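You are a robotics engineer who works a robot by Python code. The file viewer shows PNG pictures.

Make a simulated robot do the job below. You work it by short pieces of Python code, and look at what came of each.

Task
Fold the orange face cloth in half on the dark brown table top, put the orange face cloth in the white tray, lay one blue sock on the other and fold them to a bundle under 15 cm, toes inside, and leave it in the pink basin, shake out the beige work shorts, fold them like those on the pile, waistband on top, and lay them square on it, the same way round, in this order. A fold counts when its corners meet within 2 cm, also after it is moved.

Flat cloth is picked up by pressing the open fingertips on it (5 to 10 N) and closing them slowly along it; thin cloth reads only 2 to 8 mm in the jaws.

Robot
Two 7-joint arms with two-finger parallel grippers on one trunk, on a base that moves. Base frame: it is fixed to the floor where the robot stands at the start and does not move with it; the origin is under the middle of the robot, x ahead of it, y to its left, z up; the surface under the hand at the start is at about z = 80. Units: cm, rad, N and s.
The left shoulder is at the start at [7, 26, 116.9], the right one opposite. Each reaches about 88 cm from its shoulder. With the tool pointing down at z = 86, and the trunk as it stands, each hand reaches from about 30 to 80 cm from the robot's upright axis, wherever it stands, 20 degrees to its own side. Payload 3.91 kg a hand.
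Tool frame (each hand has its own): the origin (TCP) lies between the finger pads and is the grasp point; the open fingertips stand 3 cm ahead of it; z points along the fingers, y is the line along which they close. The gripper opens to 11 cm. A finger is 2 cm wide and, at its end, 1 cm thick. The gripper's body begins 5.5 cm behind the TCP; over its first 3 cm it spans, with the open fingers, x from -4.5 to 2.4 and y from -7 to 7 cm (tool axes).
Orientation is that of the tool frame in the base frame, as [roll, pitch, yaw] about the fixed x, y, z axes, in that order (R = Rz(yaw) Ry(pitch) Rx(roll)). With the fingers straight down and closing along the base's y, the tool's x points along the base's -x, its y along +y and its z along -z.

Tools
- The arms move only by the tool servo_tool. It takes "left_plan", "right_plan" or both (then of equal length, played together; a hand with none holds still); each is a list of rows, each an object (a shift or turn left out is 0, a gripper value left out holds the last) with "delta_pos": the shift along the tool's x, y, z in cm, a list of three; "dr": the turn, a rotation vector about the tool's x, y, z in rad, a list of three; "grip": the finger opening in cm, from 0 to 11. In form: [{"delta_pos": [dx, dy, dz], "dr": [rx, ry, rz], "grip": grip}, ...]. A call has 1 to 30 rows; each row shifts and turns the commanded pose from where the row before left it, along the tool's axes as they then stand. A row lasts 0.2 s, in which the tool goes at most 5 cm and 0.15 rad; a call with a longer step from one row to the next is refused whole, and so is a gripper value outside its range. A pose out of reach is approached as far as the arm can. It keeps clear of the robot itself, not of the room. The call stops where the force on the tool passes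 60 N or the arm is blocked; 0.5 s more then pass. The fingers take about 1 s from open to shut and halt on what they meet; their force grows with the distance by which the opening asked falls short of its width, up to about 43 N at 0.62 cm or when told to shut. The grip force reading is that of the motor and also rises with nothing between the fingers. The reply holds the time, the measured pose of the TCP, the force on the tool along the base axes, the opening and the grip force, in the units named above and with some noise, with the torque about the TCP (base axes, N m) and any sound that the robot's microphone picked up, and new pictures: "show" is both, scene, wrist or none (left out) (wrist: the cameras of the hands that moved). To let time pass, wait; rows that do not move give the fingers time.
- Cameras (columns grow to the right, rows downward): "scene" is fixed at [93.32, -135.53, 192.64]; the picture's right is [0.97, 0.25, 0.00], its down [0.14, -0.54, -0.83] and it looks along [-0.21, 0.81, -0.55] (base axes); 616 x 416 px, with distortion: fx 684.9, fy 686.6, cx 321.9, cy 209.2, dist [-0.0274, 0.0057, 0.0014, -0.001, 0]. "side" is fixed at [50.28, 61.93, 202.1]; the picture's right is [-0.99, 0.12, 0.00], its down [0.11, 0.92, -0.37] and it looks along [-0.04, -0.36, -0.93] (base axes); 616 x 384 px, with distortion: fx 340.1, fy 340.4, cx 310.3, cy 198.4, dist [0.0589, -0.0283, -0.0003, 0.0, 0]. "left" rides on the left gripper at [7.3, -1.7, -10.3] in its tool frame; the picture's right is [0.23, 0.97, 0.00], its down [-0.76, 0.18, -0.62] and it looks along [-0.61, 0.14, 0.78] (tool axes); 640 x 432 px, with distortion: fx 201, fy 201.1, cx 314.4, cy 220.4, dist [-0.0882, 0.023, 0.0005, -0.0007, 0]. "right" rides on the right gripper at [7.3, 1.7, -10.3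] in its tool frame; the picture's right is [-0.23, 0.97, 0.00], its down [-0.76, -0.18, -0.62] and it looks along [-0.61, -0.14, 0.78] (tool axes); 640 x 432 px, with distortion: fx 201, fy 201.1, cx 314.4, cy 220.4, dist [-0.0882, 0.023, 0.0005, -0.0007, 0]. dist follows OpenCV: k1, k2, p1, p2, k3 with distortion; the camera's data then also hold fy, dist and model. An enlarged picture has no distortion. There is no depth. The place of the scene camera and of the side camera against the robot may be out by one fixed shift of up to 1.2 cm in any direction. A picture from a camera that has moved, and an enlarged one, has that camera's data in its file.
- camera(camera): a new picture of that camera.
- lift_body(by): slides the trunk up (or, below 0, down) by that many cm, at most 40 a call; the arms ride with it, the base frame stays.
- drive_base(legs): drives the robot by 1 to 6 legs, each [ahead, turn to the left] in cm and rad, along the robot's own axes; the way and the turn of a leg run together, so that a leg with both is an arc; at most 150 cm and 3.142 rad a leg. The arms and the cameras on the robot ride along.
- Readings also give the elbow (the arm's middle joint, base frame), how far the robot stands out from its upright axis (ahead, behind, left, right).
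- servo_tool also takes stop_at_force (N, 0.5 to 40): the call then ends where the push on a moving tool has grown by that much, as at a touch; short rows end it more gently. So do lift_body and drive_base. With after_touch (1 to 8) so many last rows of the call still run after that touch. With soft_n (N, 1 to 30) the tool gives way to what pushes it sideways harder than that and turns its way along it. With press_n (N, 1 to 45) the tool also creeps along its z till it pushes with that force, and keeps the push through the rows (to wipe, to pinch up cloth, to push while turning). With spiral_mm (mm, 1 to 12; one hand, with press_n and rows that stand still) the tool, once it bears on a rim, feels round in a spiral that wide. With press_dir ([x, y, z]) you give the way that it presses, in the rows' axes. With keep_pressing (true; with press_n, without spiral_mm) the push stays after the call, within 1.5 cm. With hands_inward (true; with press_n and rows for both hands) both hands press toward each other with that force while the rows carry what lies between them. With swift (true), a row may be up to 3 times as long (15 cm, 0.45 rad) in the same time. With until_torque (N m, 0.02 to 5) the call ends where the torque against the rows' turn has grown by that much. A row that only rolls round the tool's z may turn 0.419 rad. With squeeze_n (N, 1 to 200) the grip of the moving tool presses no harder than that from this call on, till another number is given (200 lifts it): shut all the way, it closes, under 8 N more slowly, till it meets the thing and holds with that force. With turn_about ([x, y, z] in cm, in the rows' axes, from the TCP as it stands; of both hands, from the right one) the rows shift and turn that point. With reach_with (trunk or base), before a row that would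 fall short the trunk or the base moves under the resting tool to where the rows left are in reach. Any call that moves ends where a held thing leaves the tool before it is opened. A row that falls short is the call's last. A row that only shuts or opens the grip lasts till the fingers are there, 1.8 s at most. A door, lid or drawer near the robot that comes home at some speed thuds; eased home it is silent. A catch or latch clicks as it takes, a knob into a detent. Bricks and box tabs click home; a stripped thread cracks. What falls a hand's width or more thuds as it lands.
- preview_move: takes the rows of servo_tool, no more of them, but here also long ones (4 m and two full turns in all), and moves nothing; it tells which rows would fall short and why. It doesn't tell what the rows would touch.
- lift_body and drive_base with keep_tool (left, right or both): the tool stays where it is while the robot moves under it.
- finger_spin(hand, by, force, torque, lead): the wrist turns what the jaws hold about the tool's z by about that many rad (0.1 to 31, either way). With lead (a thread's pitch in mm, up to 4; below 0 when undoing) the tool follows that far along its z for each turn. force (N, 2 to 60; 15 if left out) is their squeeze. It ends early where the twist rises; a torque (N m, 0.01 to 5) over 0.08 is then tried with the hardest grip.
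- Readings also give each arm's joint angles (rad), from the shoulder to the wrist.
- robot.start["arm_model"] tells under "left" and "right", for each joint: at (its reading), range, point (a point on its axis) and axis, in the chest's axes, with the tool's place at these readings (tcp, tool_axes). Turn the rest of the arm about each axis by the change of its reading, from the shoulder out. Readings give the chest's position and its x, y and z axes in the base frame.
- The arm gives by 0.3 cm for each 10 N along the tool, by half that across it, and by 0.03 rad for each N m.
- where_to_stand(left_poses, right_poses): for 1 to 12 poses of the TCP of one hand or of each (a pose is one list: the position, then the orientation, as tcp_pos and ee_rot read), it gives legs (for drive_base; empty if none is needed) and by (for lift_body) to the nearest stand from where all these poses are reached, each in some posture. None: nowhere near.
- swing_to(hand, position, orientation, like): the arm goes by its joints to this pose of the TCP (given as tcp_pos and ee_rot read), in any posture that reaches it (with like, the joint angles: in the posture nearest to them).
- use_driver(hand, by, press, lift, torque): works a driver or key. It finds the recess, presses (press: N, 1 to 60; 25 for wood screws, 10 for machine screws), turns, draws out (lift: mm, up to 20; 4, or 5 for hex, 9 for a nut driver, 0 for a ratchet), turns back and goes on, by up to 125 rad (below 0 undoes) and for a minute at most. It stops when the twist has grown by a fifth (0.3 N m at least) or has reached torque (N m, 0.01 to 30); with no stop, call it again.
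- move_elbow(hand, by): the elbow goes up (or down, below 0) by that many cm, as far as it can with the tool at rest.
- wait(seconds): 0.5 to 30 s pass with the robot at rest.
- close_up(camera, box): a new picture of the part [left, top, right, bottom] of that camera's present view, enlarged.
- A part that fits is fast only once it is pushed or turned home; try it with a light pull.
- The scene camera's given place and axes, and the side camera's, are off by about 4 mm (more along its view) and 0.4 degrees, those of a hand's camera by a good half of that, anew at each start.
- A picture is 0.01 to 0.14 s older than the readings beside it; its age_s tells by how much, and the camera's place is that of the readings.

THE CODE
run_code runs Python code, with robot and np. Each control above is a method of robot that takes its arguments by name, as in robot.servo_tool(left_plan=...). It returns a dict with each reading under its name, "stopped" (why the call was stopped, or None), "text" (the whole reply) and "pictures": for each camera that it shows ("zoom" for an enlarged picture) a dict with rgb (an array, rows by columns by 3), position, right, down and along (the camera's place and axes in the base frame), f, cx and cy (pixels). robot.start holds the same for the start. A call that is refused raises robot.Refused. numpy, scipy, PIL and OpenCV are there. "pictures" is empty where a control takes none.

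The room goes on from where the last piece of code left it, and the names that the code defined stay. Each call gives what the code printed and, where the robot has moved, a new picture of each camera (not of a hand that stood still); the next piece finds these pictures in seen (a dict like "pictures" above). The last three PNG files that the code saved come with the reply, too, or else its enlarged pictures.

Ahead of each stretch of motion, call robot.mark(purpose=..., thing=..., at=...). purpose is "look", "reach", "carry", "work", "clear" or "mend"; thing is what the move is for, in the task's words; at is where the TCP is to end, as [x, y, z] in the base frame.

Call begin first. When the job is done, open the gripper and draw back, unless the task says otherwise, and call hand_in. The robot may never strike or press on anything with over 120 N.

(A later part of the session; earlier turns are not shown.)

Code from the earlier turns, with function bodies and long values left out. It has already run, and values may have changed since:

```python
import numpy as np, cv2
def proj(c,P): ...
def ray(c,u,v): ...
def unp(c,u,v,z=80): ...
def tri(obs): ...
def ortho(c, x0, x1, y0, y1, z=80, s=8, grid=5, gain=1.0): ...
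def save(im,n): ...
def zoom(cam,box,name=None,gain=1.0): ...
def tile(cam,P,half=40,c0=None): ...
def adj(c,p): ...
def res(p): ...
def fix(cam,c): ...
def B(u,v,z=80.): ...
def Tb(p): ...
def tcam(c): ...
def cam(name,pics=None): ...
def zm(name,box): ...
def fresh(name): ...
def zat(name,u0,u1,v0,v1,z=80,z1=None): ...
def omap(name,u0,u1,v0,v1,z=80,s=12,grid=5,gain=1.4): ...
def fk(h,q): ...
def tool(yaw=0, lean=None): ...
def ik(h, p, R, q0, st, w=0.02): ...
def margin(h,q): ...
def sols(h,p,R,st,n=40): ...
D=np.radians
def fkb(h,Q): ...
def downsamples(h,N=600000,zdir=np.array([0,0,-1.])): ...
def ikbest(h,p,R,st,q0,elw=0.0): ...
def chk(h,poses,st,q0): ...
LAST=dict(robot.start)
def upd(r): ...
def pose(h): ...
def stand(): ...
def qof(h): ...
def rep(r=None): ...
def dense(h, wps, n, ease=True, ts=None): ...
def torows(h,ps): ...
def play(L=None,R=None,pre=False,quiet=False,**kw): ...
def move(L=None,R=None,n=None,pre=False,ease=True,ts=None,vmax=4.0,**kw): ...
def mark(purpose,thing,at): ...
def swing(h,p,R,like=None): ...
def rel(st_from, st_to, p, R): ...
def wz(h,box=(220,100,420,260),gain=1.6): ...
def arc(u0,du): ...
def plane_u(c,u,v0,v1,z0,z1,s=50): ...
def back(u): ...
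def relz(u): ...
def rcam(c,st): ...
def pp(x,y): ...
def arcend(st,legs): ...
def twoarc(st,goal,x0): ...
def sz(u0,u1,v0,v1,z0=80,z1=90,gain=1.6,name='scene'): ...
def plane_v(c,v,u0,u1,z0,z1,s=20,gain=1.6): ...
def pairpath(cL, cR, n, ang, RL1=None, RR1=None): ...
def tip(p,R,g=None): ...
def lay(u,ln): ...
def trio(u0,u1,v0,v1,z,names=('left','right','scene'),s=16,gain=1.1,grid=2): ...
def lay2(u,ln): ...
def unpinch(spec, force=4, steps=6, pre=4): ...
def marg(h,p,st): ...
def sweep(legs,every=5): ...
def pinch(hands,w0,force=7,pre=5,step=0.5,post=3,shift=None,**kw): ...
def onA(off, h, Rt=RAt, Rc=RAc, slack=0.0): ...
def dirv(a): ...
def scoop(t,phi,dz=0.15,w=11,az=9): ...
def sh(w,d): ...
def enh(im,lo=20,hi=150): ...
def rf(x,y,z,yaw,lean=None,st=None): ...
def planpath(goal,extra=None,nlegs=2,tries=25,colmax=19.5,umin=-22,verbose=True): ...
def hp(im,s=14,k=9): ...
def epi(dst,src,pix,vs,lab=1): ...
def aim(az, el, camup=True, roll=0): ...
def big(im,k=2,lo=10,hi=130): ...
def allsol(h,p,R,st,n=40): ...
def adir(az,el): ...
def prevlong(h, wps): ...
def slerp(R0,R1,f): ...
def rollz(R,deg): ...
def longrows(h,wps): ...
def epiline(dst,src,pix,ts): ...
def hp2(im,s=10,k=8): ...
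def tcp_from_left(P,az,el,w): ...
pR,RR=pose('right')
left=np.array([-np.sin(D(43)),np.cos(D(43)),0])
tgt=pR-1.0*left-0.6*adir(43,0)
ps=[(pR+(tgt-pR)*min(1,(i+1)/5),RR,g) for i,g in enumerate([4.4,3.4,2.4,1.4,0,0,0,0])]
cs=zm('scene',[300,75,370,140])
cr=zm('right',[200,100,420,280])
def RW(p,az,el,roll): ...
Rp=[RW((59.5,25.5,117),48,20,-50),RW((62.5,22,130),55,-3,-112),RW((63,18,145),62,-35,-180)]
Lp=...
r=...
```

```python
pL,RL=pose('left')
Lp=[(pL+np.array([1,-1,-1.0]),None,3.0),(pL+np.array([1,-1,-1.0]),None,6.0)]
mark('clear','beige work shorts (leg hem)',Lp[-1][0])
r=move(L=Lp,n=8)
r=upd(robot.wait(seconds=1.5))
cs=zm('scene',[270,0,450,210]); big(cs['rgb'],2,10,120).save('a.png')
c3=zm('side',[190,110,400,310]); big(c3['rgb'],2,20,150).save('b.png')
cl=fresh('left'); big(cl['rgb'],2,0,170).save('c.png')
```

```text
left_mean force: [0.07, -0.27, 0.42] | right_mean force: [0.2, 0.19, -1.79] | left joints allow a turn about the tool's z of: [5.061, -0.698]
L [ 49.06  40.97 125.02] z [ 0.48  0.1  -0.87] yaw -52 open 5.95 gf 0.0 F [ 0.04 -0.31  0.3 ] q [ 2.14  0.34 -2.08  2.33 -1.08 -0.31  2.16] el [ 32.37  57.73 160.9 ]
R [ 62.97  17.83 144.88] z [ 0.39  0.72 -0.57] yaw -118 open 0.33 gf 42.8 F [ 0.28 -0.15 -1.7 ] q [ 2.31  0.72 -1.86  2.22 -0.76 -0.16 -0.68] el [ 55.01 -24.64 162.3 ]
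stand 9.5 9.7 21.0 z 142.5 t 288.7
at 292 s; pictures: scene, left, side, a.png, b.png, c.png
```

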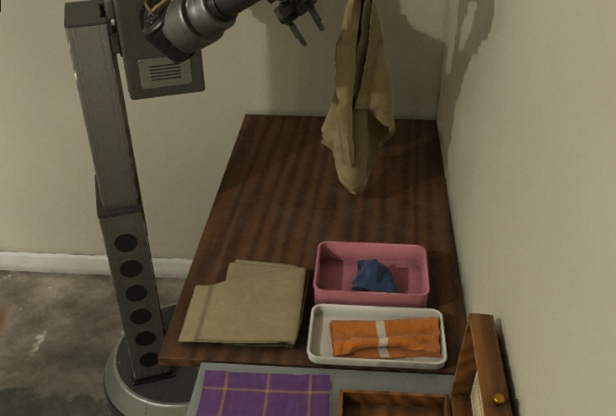

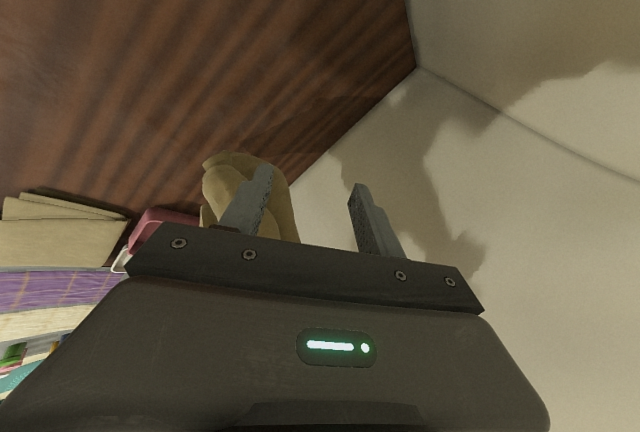

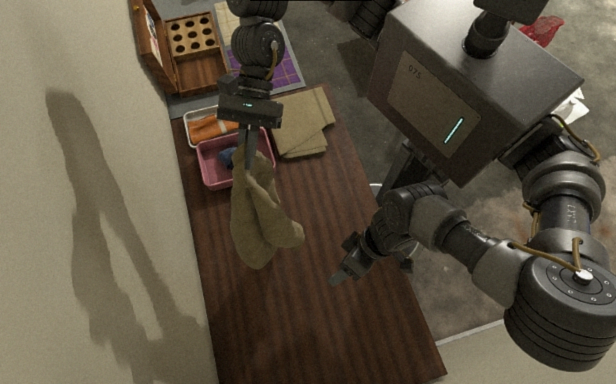

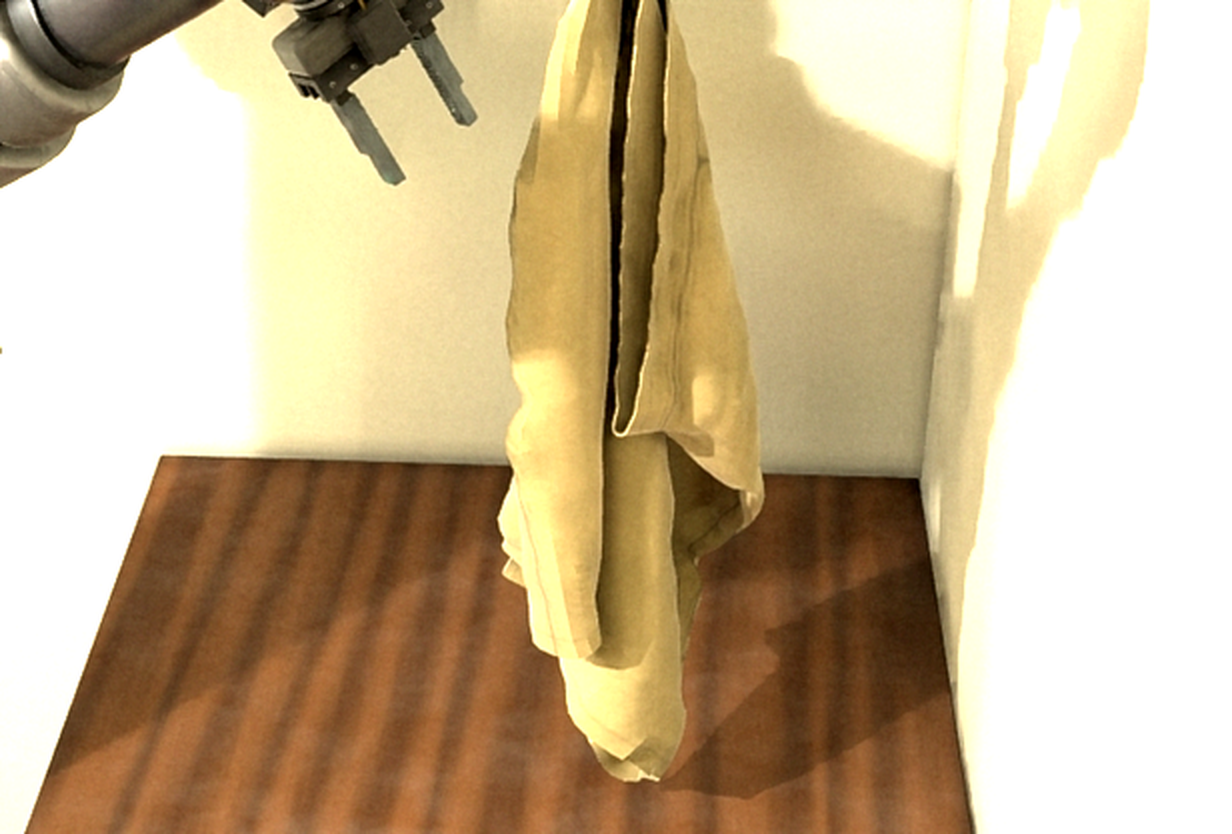

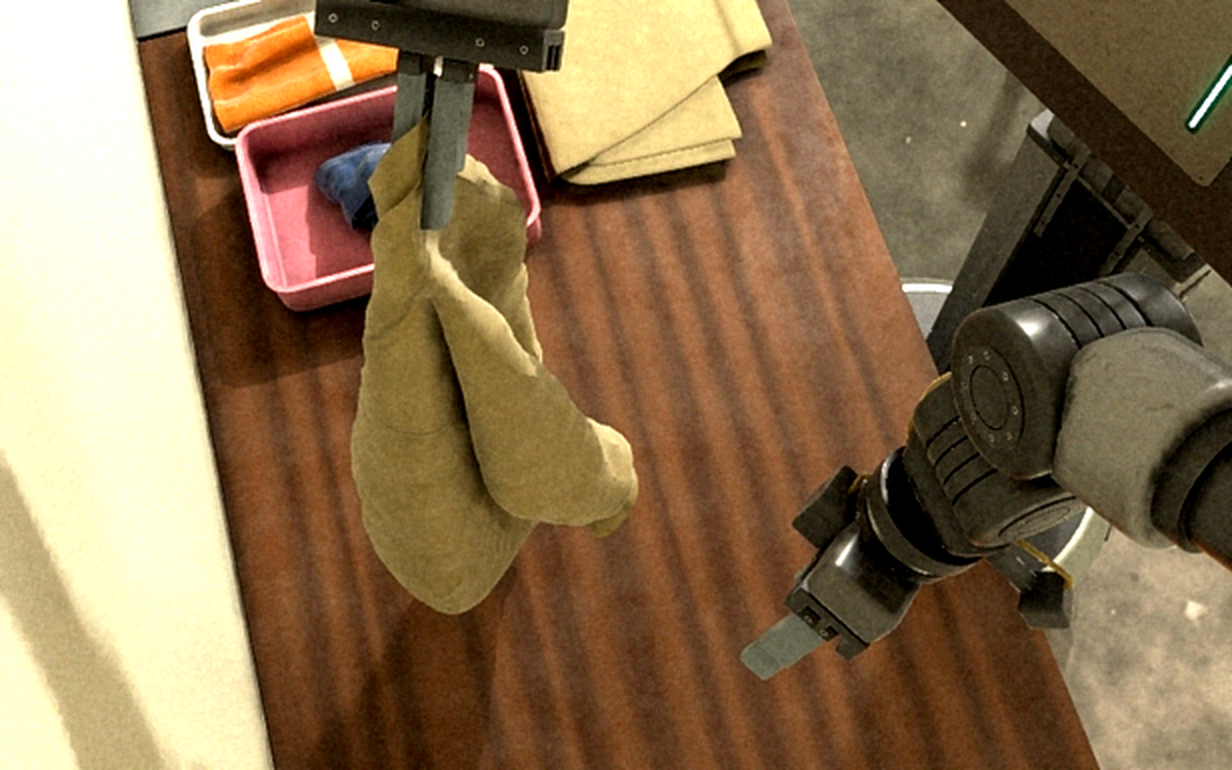

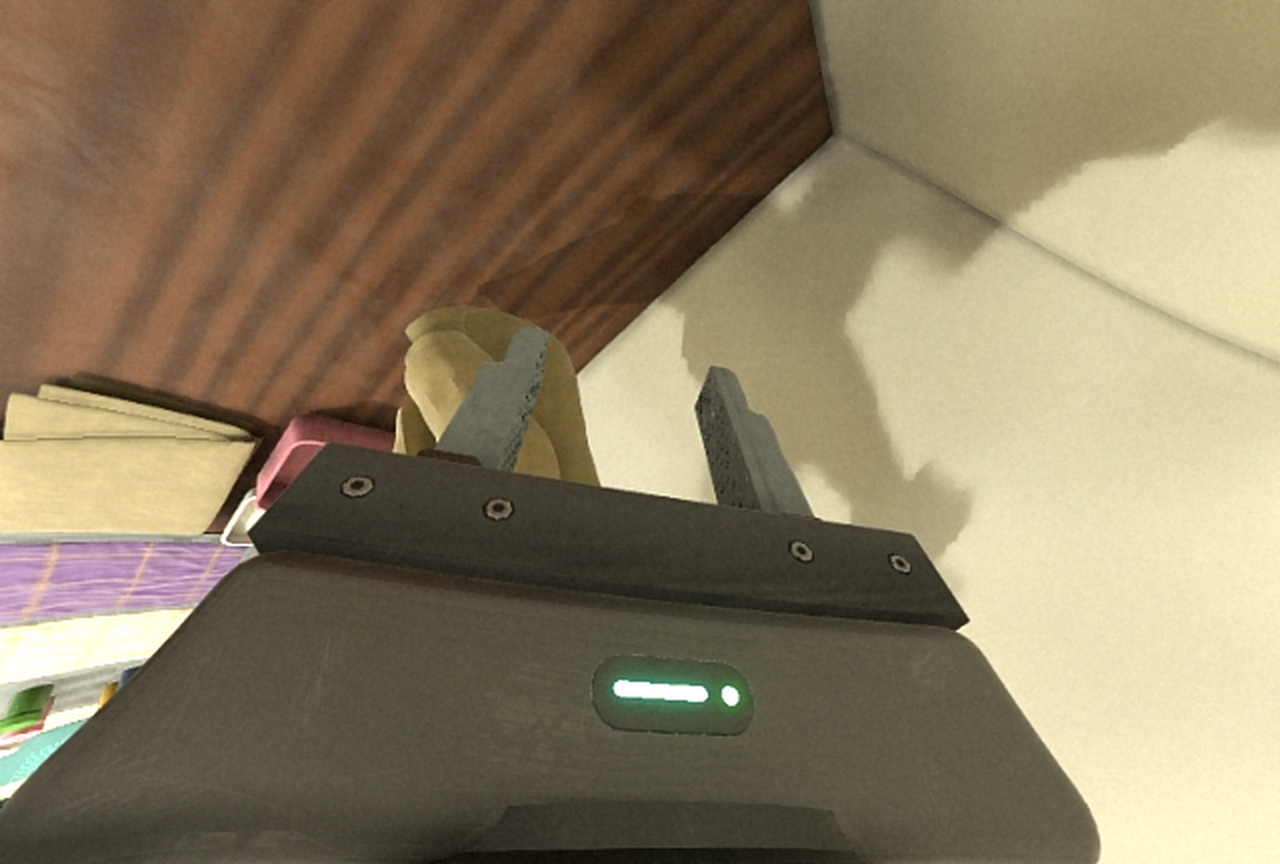

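```python
cr=zm('right',[200,120,440,280]); big(cr['rgb'],2,10,150).save('a.png')
o=np.array(cs['position']); d=np.array(ray(cs,620/2,435/2)).ravel()
for v in (10,13,16,19,22): print(o+d*(v-o[1])/d[1])
st=stand()
def RT_(x,y,z): 
    c,s=np.cos(st[2]),np.sin(st[2]); return np.array([st[0]+c*x-s*y,st[1]+s*x+c*y,z])
pR,RR=pose('right'); pL,RL=pose('left')
for az,el,roll,y in [(15,-50,100,0),(10,-50,110,0),(15,-45,110,2),(21,-55,120,2)]:
    R1=rollz(aim(az,el,True),roll)
    Rp=[(RT_(61,y,146),R1,None)]
    Lg=aim(-5,10,False)
    Lp=[((pL+RT_(42,7,114))/2+np.array([-1,3,0]),slerp(RL,Lg,0.5),6),(RT_(42,7,114),Lg,6)]
    print(az,el,roll,RT_(61,y,146),RT_(42,7,114)); r=move(L=Lp,R=Rp,n=26,pre=True)
```

```text
[ 65.53  10.   114.96]
[ 65.5  13.  113.5]
[ 65.47  16.   112.05]
[ 65.44  19.   110.59]
[ 65.41  22.   109.14]
15 -50 100 [ 66.45  31.52 146.  ] [ 46.21  31.26 114.  ]
left hand would fall short: row 10 (row 10: joint 3, 4 at its end (1 is at the shoulder); short by 0.5 cm and 0.052 rad; another posture of the arm reaches the last pose; with reach_with the robot looks for a place from which the rows are in reach)
{'left_plan': (np.float64(0.99), np.float64(0.065), 26), 'right_plan': (np.float64(0.59), np.float64(0.098), 26)}
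10 -50 110 [ 66.45  31.52 146.  ] [ 46.21  31.26 114.  ]
left hand would fall short: row 10 (row 10: joint 3, 4 at its end (1 is at the shoulder); short by 0.5 cm and 0.052 rad; another posture of the arm reaches the last pose; with reach_with the robot looks for a place from which the rows are in reach)
{'left_plan': (np.float64(0.99), np.float64(0.065), 26), 'right_plan': (np.float64(0.59), np.float64(0.108), 26)}
15 -45 110 [ 65.74  33.39 146.  ] [ 46.21  31.26 114.  ]
left hand would fall short: row 10 (row 10: joint 3, 4 at its end (1 is at the shoulder); short by 0.5 cm and 0.052 rad; another posture of the arm reaches the last pose; with reach_with the robot looks for a place from which the rows are in reach)
{'left_plan': (np.float64(0.99), np.float64(0.065), 26), 'right_plan': (np.float64(0.66), np.float64(0.104), 26)}
21 -55 120 [ 65.74  33.39 146.  ] [ 46.21  31.26 114.  ]
left hand would fall short: row 10 (row 10: joint 3, 4 at its end (1 is at the shoulder); short by 0.5 cm and 0.052 rad; another posture of the arm reaches the last pose; with reach_with the robot looks for a place from which the rows are in reach)
{'left_plan': (np.float64(0.99), np.float64(0.065), 26), 'right_plan': (np.float64(0.66), np.float64(0.11), 26)}
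at 297 s; pictures: scene, side, a.png
```

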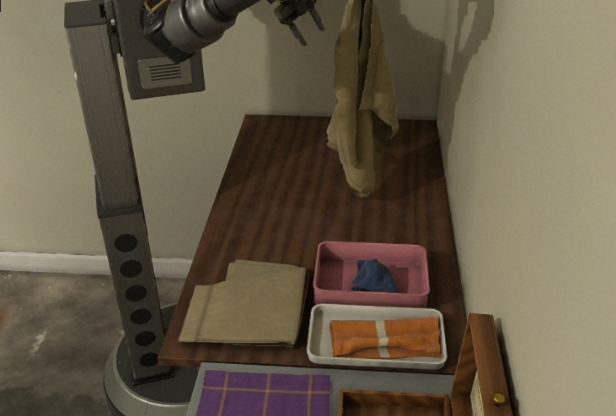

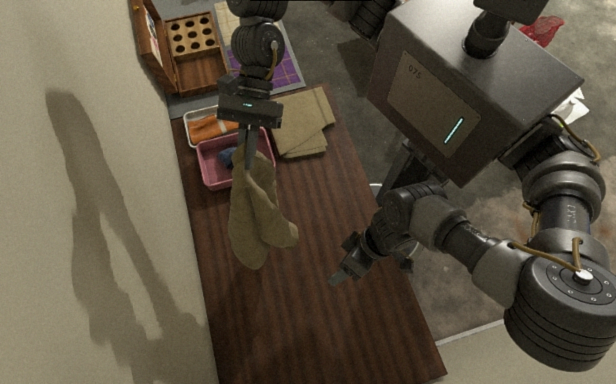

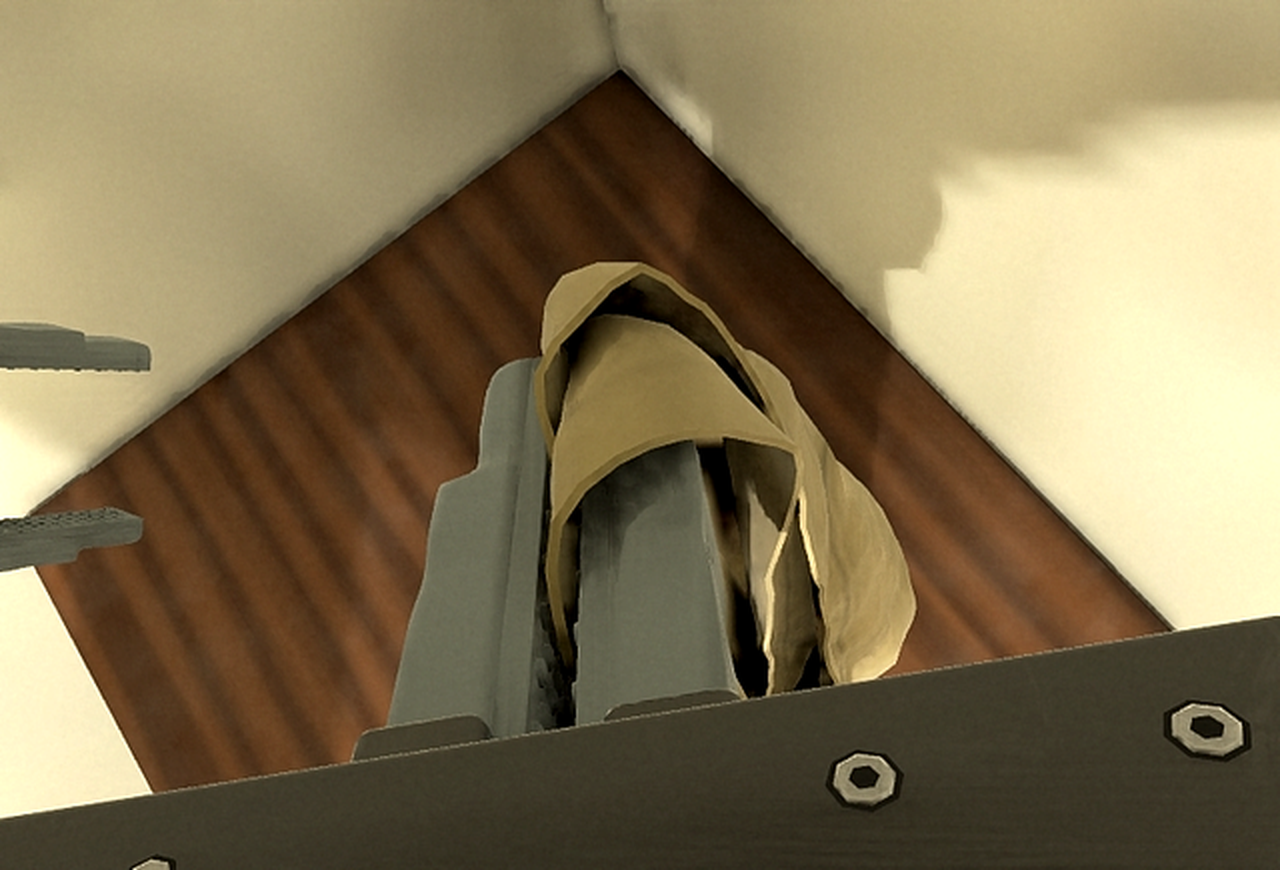

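```python
R1=rollz(aim(12,-50,True),105)
Rp=[(RT_(62,0,146),R1,None)]
ok=None
for mid,endp,az,el in [((49,42,116),RT_(43,6,113),-5,10),((50,44,114),RT_(43,6,113),-5,10),((50,38,113),RT_(43,6,113),-5,10),((52,42,118),RT_(44,6,113),-10,10)]:
    Lg=aim(az,el,False)
    Lp=[(mid,slerp(RL,Lg,0.5),6),(endp,Lg,6)]
    print(mid); r=move(L=Lp,R=Rp,n=26,pre=True)
print(allsol('left',RT_(43,6,113),aim(-5,10,False),st,16)[:3])
```

```text
(49, 42, 116)
every row is in reach
{'left_plan': (np.float64(1.43), np.float64(0.065), 26), 'right_plan': (np.float64(0.61), np.float64(0.103), 26)}
(50, 44, 114)
every row is in reach
{'left_plan': (np.float64(1.74), np.float64(0.065), 26), 'right_plan': (np.float64(0.61), np.float64(0.103), 26)}
(50, 38, 113)
every row is in reach
{'left_plan': (np.float64(1.49), np.float64(0.065), 26), 'right_plan': (np.float64(0.61), np.float64(0.103), 26)}
(52, 42, 118)
every row is in reach
{'left_plan': (np.float64(1.5), np.float64(0.065), 26), 'right_plan': (np.float64(0.61), np.float64(0.103), 26)}
[(np.float64(0.4140297885945885), array([ 0.03,  0.41, -1.09,  2.1 ,  0.69, -0.09,  0.06]), array([  4.58,  49.25, 106.79])), (np.float64(0.40762224225543386), array([-0.11,  0.32, -0.85,  2.11,  0.45, -0.07,  0.02]), array([  1.27,  44.82, 105.84])), (np.float64(0.37429562127857674), array([-0.34, -0.03, -0.32,  2.11, -0.18, -0.06, -0.09]), array([ -1.91,  31.02, 105.9 ]))]
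at 297 s; pictures: scene, side
```

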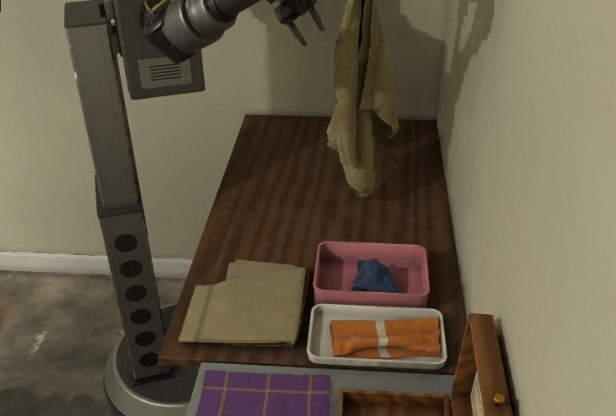

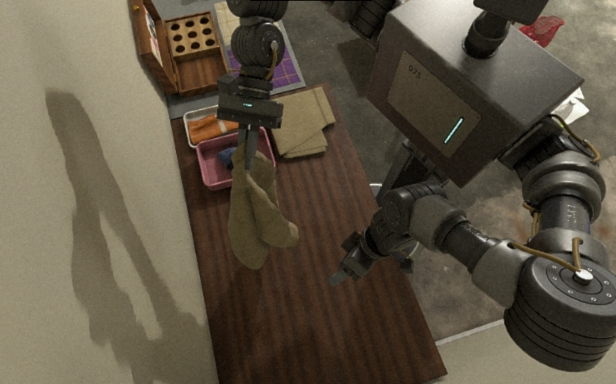

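```python
qL=qof('left')
for el in (-15,-25,-35):
  for az in (-10,-20):
    Lg=aim(az,el,False)
    G=RT_(56,-2,113); PG=G-13*adir(az,0)+np.array([0,0,1.5])
    print(az,el,PG.round(1))
    r=robot.preview_move(left_plan=longrows('left',[(PG,Lg),(G,Lg)])); print('   ',r['text'][:200])
    print('   ',ikbest('left',PG,Lg,st,qL)); print('   ',ikbest('left',G,Lg,st,qL))
```

```text
-10 -15 [ 49.7  30.1 114.5]
    every row is in reach
    (array([ 1.19,  0.29, -1.81,  2.34, -1.45, -1.8 ,  2.98]), np.float64(1.1917980008649993), array([ 35.81,  56.01, 127.89]))
    (array([ 1.  ,  0.36, -1.81,  1.88,  0.71, -0.9 ,  0.85]), np.float64(5.824060963159469e-05), array([ 31.14,  57.24, 122.15]))
-20 -15 [ 50.3  32.3 114.5]
    every row is in reach
    (array([ 0.81,  0.71, -1.72,  2.27,  0.64, -0.73,  0.64]), np.float64(0.0004294470478690106), array([ 19.35,  65.16, 121.07]))
    (array([ 1.06,  0.44, -1.81,  1.88,  0.46, -0.71,  1.04]), np.float64(3.450816407002149e-05), array([ 30.55,  60.01, 124.63]))
-10 -25 [ 49.7  30.1 114.5]
    left hand would fall short: row 2 (row 2: joint 5, 7 at its end (1 is at the shoulder); short by 13.2 cm and 0.0 rad; another posture of the arm reaches the last pose; with reach_with the robot looks 
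    (array([ 1.28,  0.3 , -1.79,  2.36, -1.41, -1.54,  2.98]), np.float64(0.3184307355635568), array([ 36.68,  56.8 , 131.07]))
    (array([ 1.23,  0.36, -1.89,  1.93,  0.21, -1.06,  1.43]), np.float64(5.409273863472247e-05), array([ 34.66,  58.62, 129.45]))
-20 -25 [ 50.3  32.3 114.5]
    every row is in reach
    (array([ 0.94,  0.72, -1.67,  2.31,  0.27, -0.94,  0.97]), np.float64(0.0005728143138475924), array([ 21.49,  66.35, 124.31]))
    (array([ 1.22,  0.43, -1.83,  1.91,  0.1 , -0.83,  1.39]), np.float64(3.279305686933345e-05), array([ 33.06,  60.55, 129.54]))
-10 -35 [ 49.7  30.1 114.5]
    every row is in reach
    (array([ 1.8 ,  0.08, -2.41,  2.36, -0.51, -1.3 ,  2.83]), np.float64(0.04372860984903503), array([ 41.3 ,  50.73, 148.97]))
    (array([ 1.37,  0.31, -1.8 ,  1.91, -0.51, -1.  ,  2.07]), np.float64(1.6933927834169584e-05), array([ 37.4 ,  57.32, 134.44]))
-20 -35 [ 50.3  32.3 114.5]
    every row is in reach
    (array([ 1.27,  0.65, -1.78,  2.32, -0.33, -1.01,  1.71]), np.float64(0.000612253749827618), array([ 27.6 ,  66.52, 132.39]))
    (array([ 1.36,  0.38, -1.81,  1.9 , -0.35, -0.81,  1.81]), np.float64(1.9876125691132613e-05), array([ 35.72,  59.51, 134.15]))
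at 297 s; pictures: scene, side
```

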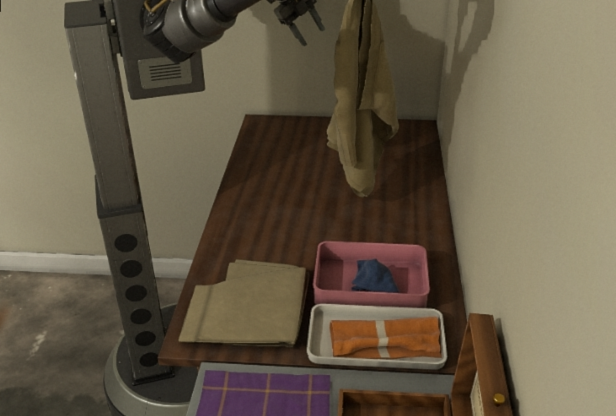

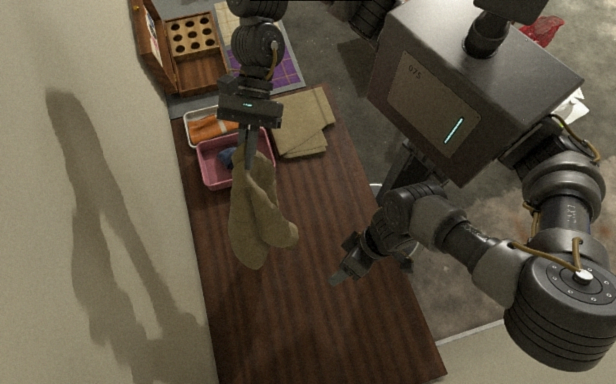

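```python
mark('carry','beige work shorts (room to take the second waist corner)',(50,13,145))
r=upd(robot.drive_base(legs=[[-14,0]])); rep(r)
st=stand(); pR,RR=pose('right'); pL,RL=pose('left'); qL=qof('left')
R1=rollz(aim(8,-48,True),108)
Rp=[(RT_(65,0,146),R1,None)]
Lg=aim(-16,-15,False)
G=RT_(60,-1,113); PG=G-14*adir(-16,0)+np.array([0,0,1.5])
Lp=[((pL+PG)/2+np.array([1,1,0]),slerp(RL,Lg,0.5),6),(PG,Lg,6)]
print(Rp[0][0],PG)
r=move(L=Lp,R=Rp,n=24,pre=True)
q=qL
for f in (0.25,0.5,0.75,1):
    q,e,el_=ikbest('left',pL+(PG-pL)*f,slerp(RL,Lg,f),st,q); print(q,round(e,2),el_)
```

```text
L [ 36.38  36.15 124.8 ] z [ 0.48  0.1  -0.87] yaw -52 open 5.95 gf 0.0 F [ 0.32 -0.47  0.1 ] q [ 2.14  0.34 -2.08  2.33 -1.09 -0.31  2.16] el [ 19.23  52.76 160.9 ]
R [ 50.41  13.08 144.65] z [ 0.38  0.72 -0.58] yaw -118 open 0.33 gf 42.9 F [ 0.41  0.02 -1.8 ] q [ 2.31  0.72 -1.86  2.22 -0.76 -0.16 -0.68] el [ 42.06 -29.64 162.3 ]
stand -3.6 5.0 21.3 z 142.5 t 298.9
[ 56.98  28.58 146.  ] [ 39.22  29.7  114.5 ]
every row is in reach
{'left_plan': (np.float64(0.65), np.float64(0.054), 24), 'right_plan': (np.float64(0.77), np.float64(0.117), 24)}
[ 1.99  0.45 -2.07  2.36 -0.94 -0.6   2.18] 0.0 [ 18.93  56.84 155.36]
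[ 1.71  0.61 -1.97  2.37 -0.7  -0.88  1.97] 0.0 [ 16.77  61.56 145.93]
[ 1.16  0.77 -1.69  2.33 -0.05 -0.97  1.2 ] 0.0 [  9.53  64.   130.4 ]
[ 0.83  0.7  -1.68  2.22  0.63 -0.76  0.69] 0.0 [  6.41  60.56 121.36]
at 299 s; pictures: scene, right, left, side
```

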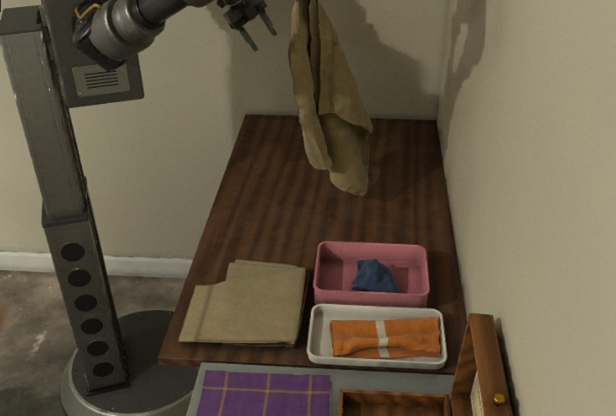

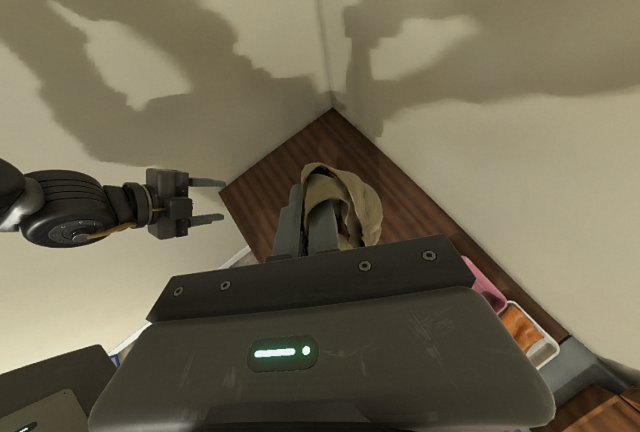

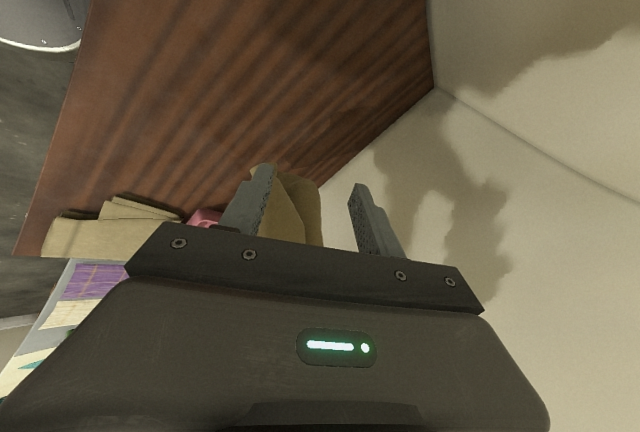

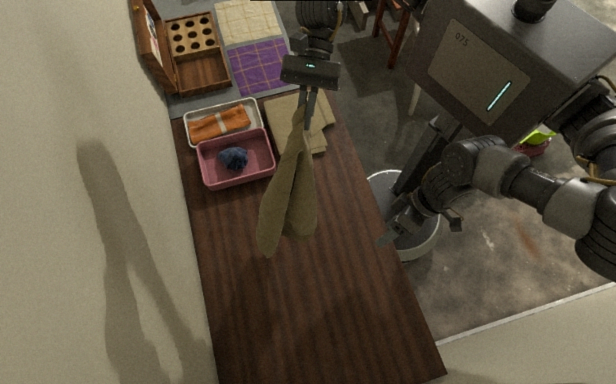

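```python
mark('reach','beige work shorts (second waistband corner)',G)
r=move(L=Lp,R=Rp,n=28)
r=upd(robot.wait(seconds=2))
cs=zm('scene',[250,0,430,210]); big(cs['rgb'],2,10,130).save('a.png')
cl=fresh('left'); big(cl['rgb'],2,0,150).save('b.png')
c3=zm('side',[190,130,400,310]); big(c3['rgb'],2,20,150).save('c.png')
```

```text
left joints allow a turn about the tool's z of: [3.665, -2.269] | right joints allow a turn about the tool's z of: [1.047, -1.222]
L [ 38.74  29.61 114.66] z [ 0.93 -0.27 -0.26] yaw -16 open 5.95 gf 0.1 F [-0.54 -0.71  0.9 ] q [ 0.79  0.71 -1.63  2.24  0.61 -0.76  0.66] el [  5.49  60.32 120.6 ]
R [ 56.36  28.41 146.31] z [ 0.67  0.1  -0.74] yaw 74 open 0.33 gf 43.4 F [-0.12  0.43 -2.1 ] q [ 2.36 -0.2  -2.07  1.23 -1.25  0.2   1.93] el [ 33.64   2.55 167.3 ]
stand -3.6 5.0 21.3 z 142.5 t 305.8
at 310 s; pictures: scene, right, left, side, a.png, b.png, c.png
```

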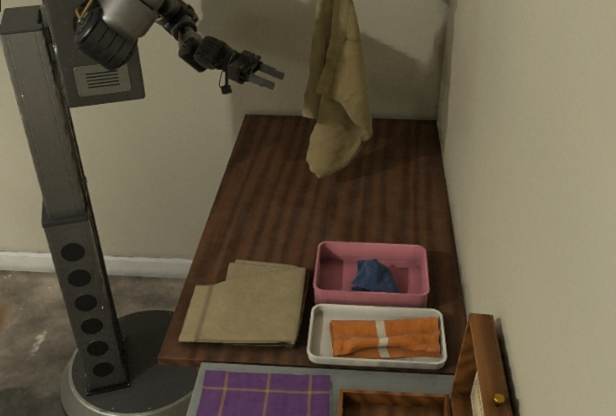

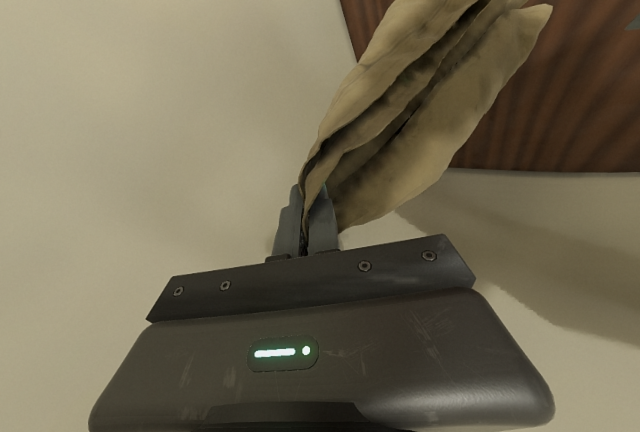

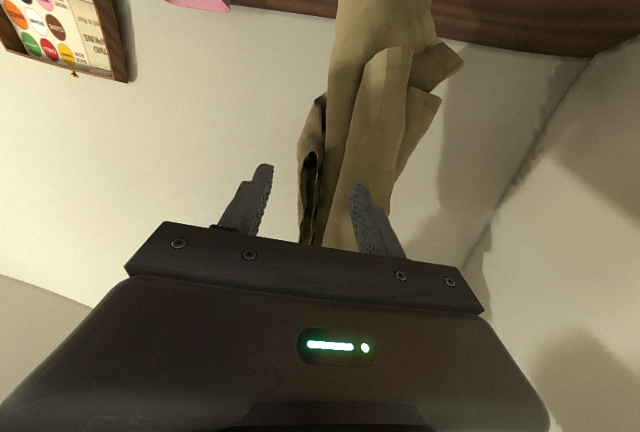

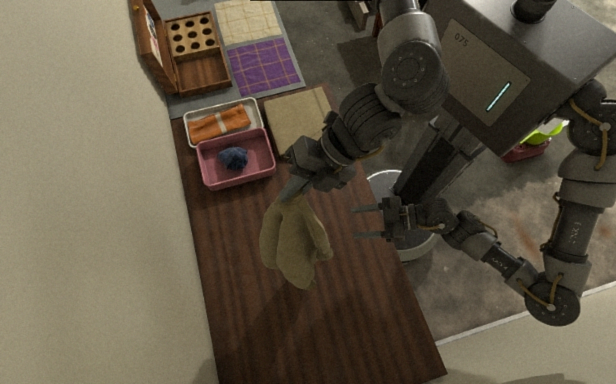

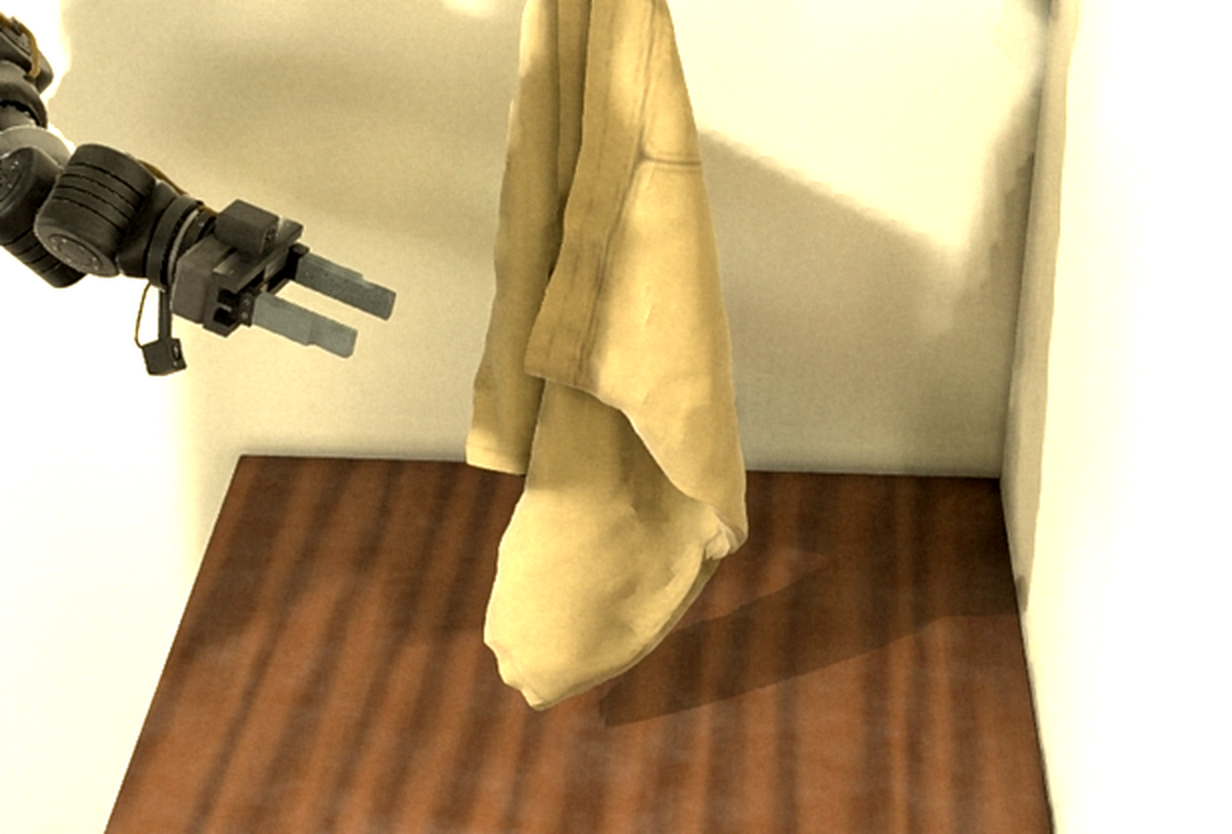

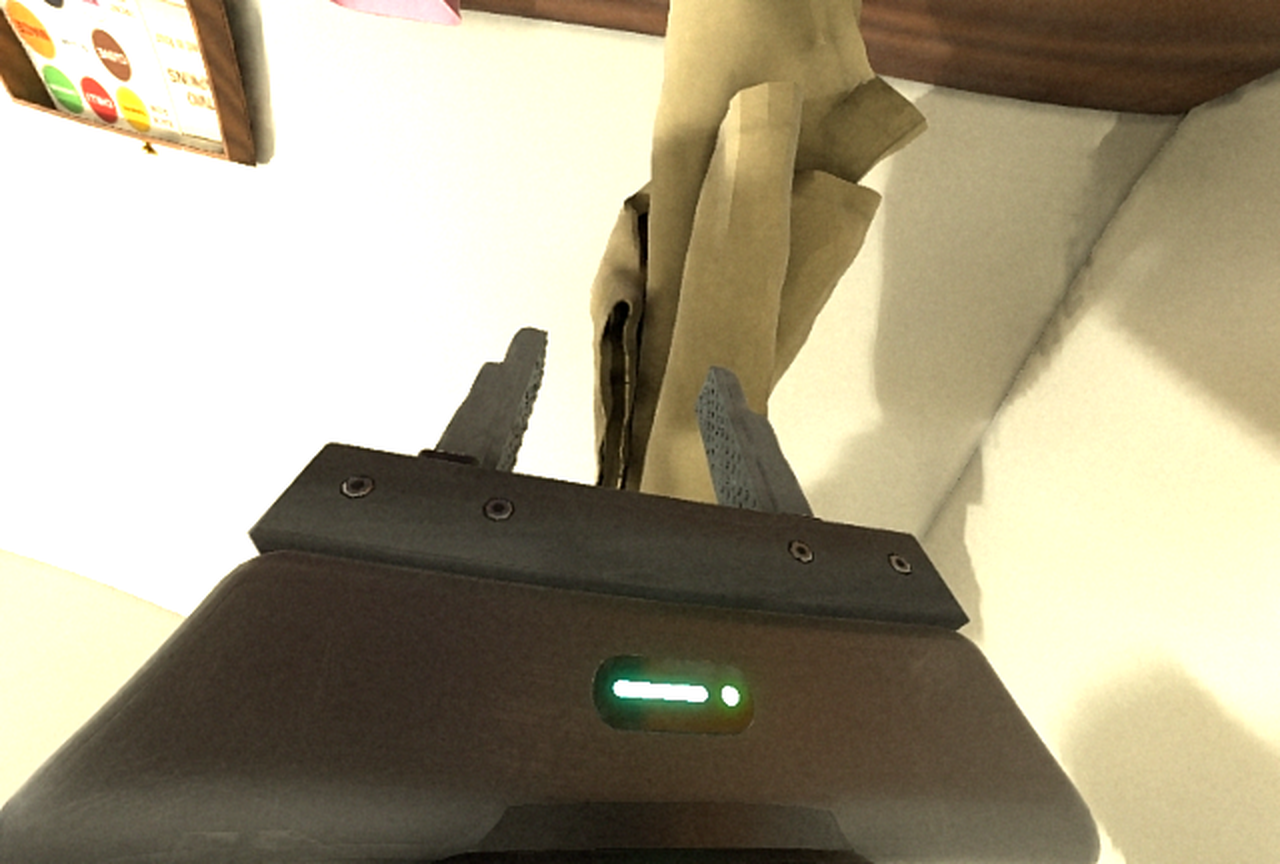

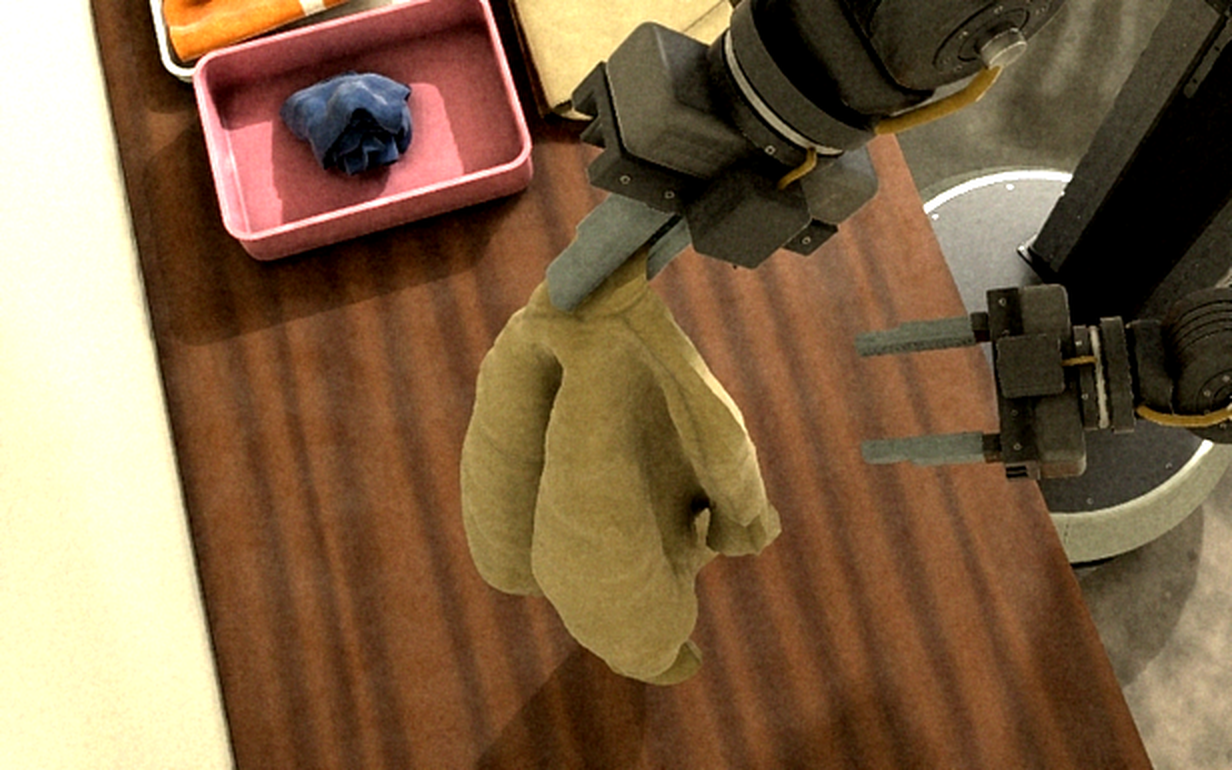

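```python
ims=[]
for i in range(4):
    c_=zm('left',[270,90,390,230]); ims.append(c_['rgb'][:,150:490])
    r=upd(robot.wait(seconds=0.5))
big(np.hstack(ims),1,0,130).save('c.png')
cl=zm('left',[250,60,410,240]); big(cl['rgb'],2,0,130).save('b.png')
cs=zm('scene',[290,50,380,135]); big(cs['rgb'],2,10,130).save('a.png')
print(LAST['text'][:100] if 'text' in LAST else '')
```

```text
time_s: 313.6
left_tcp_pos: [32.68, 36.21, 114.66]
left_ee_rot: [3.135, 1.311, 3.037]
left_ft_force:
at 314 s; pictures: scene, side, c.png, b.png, a.png
```

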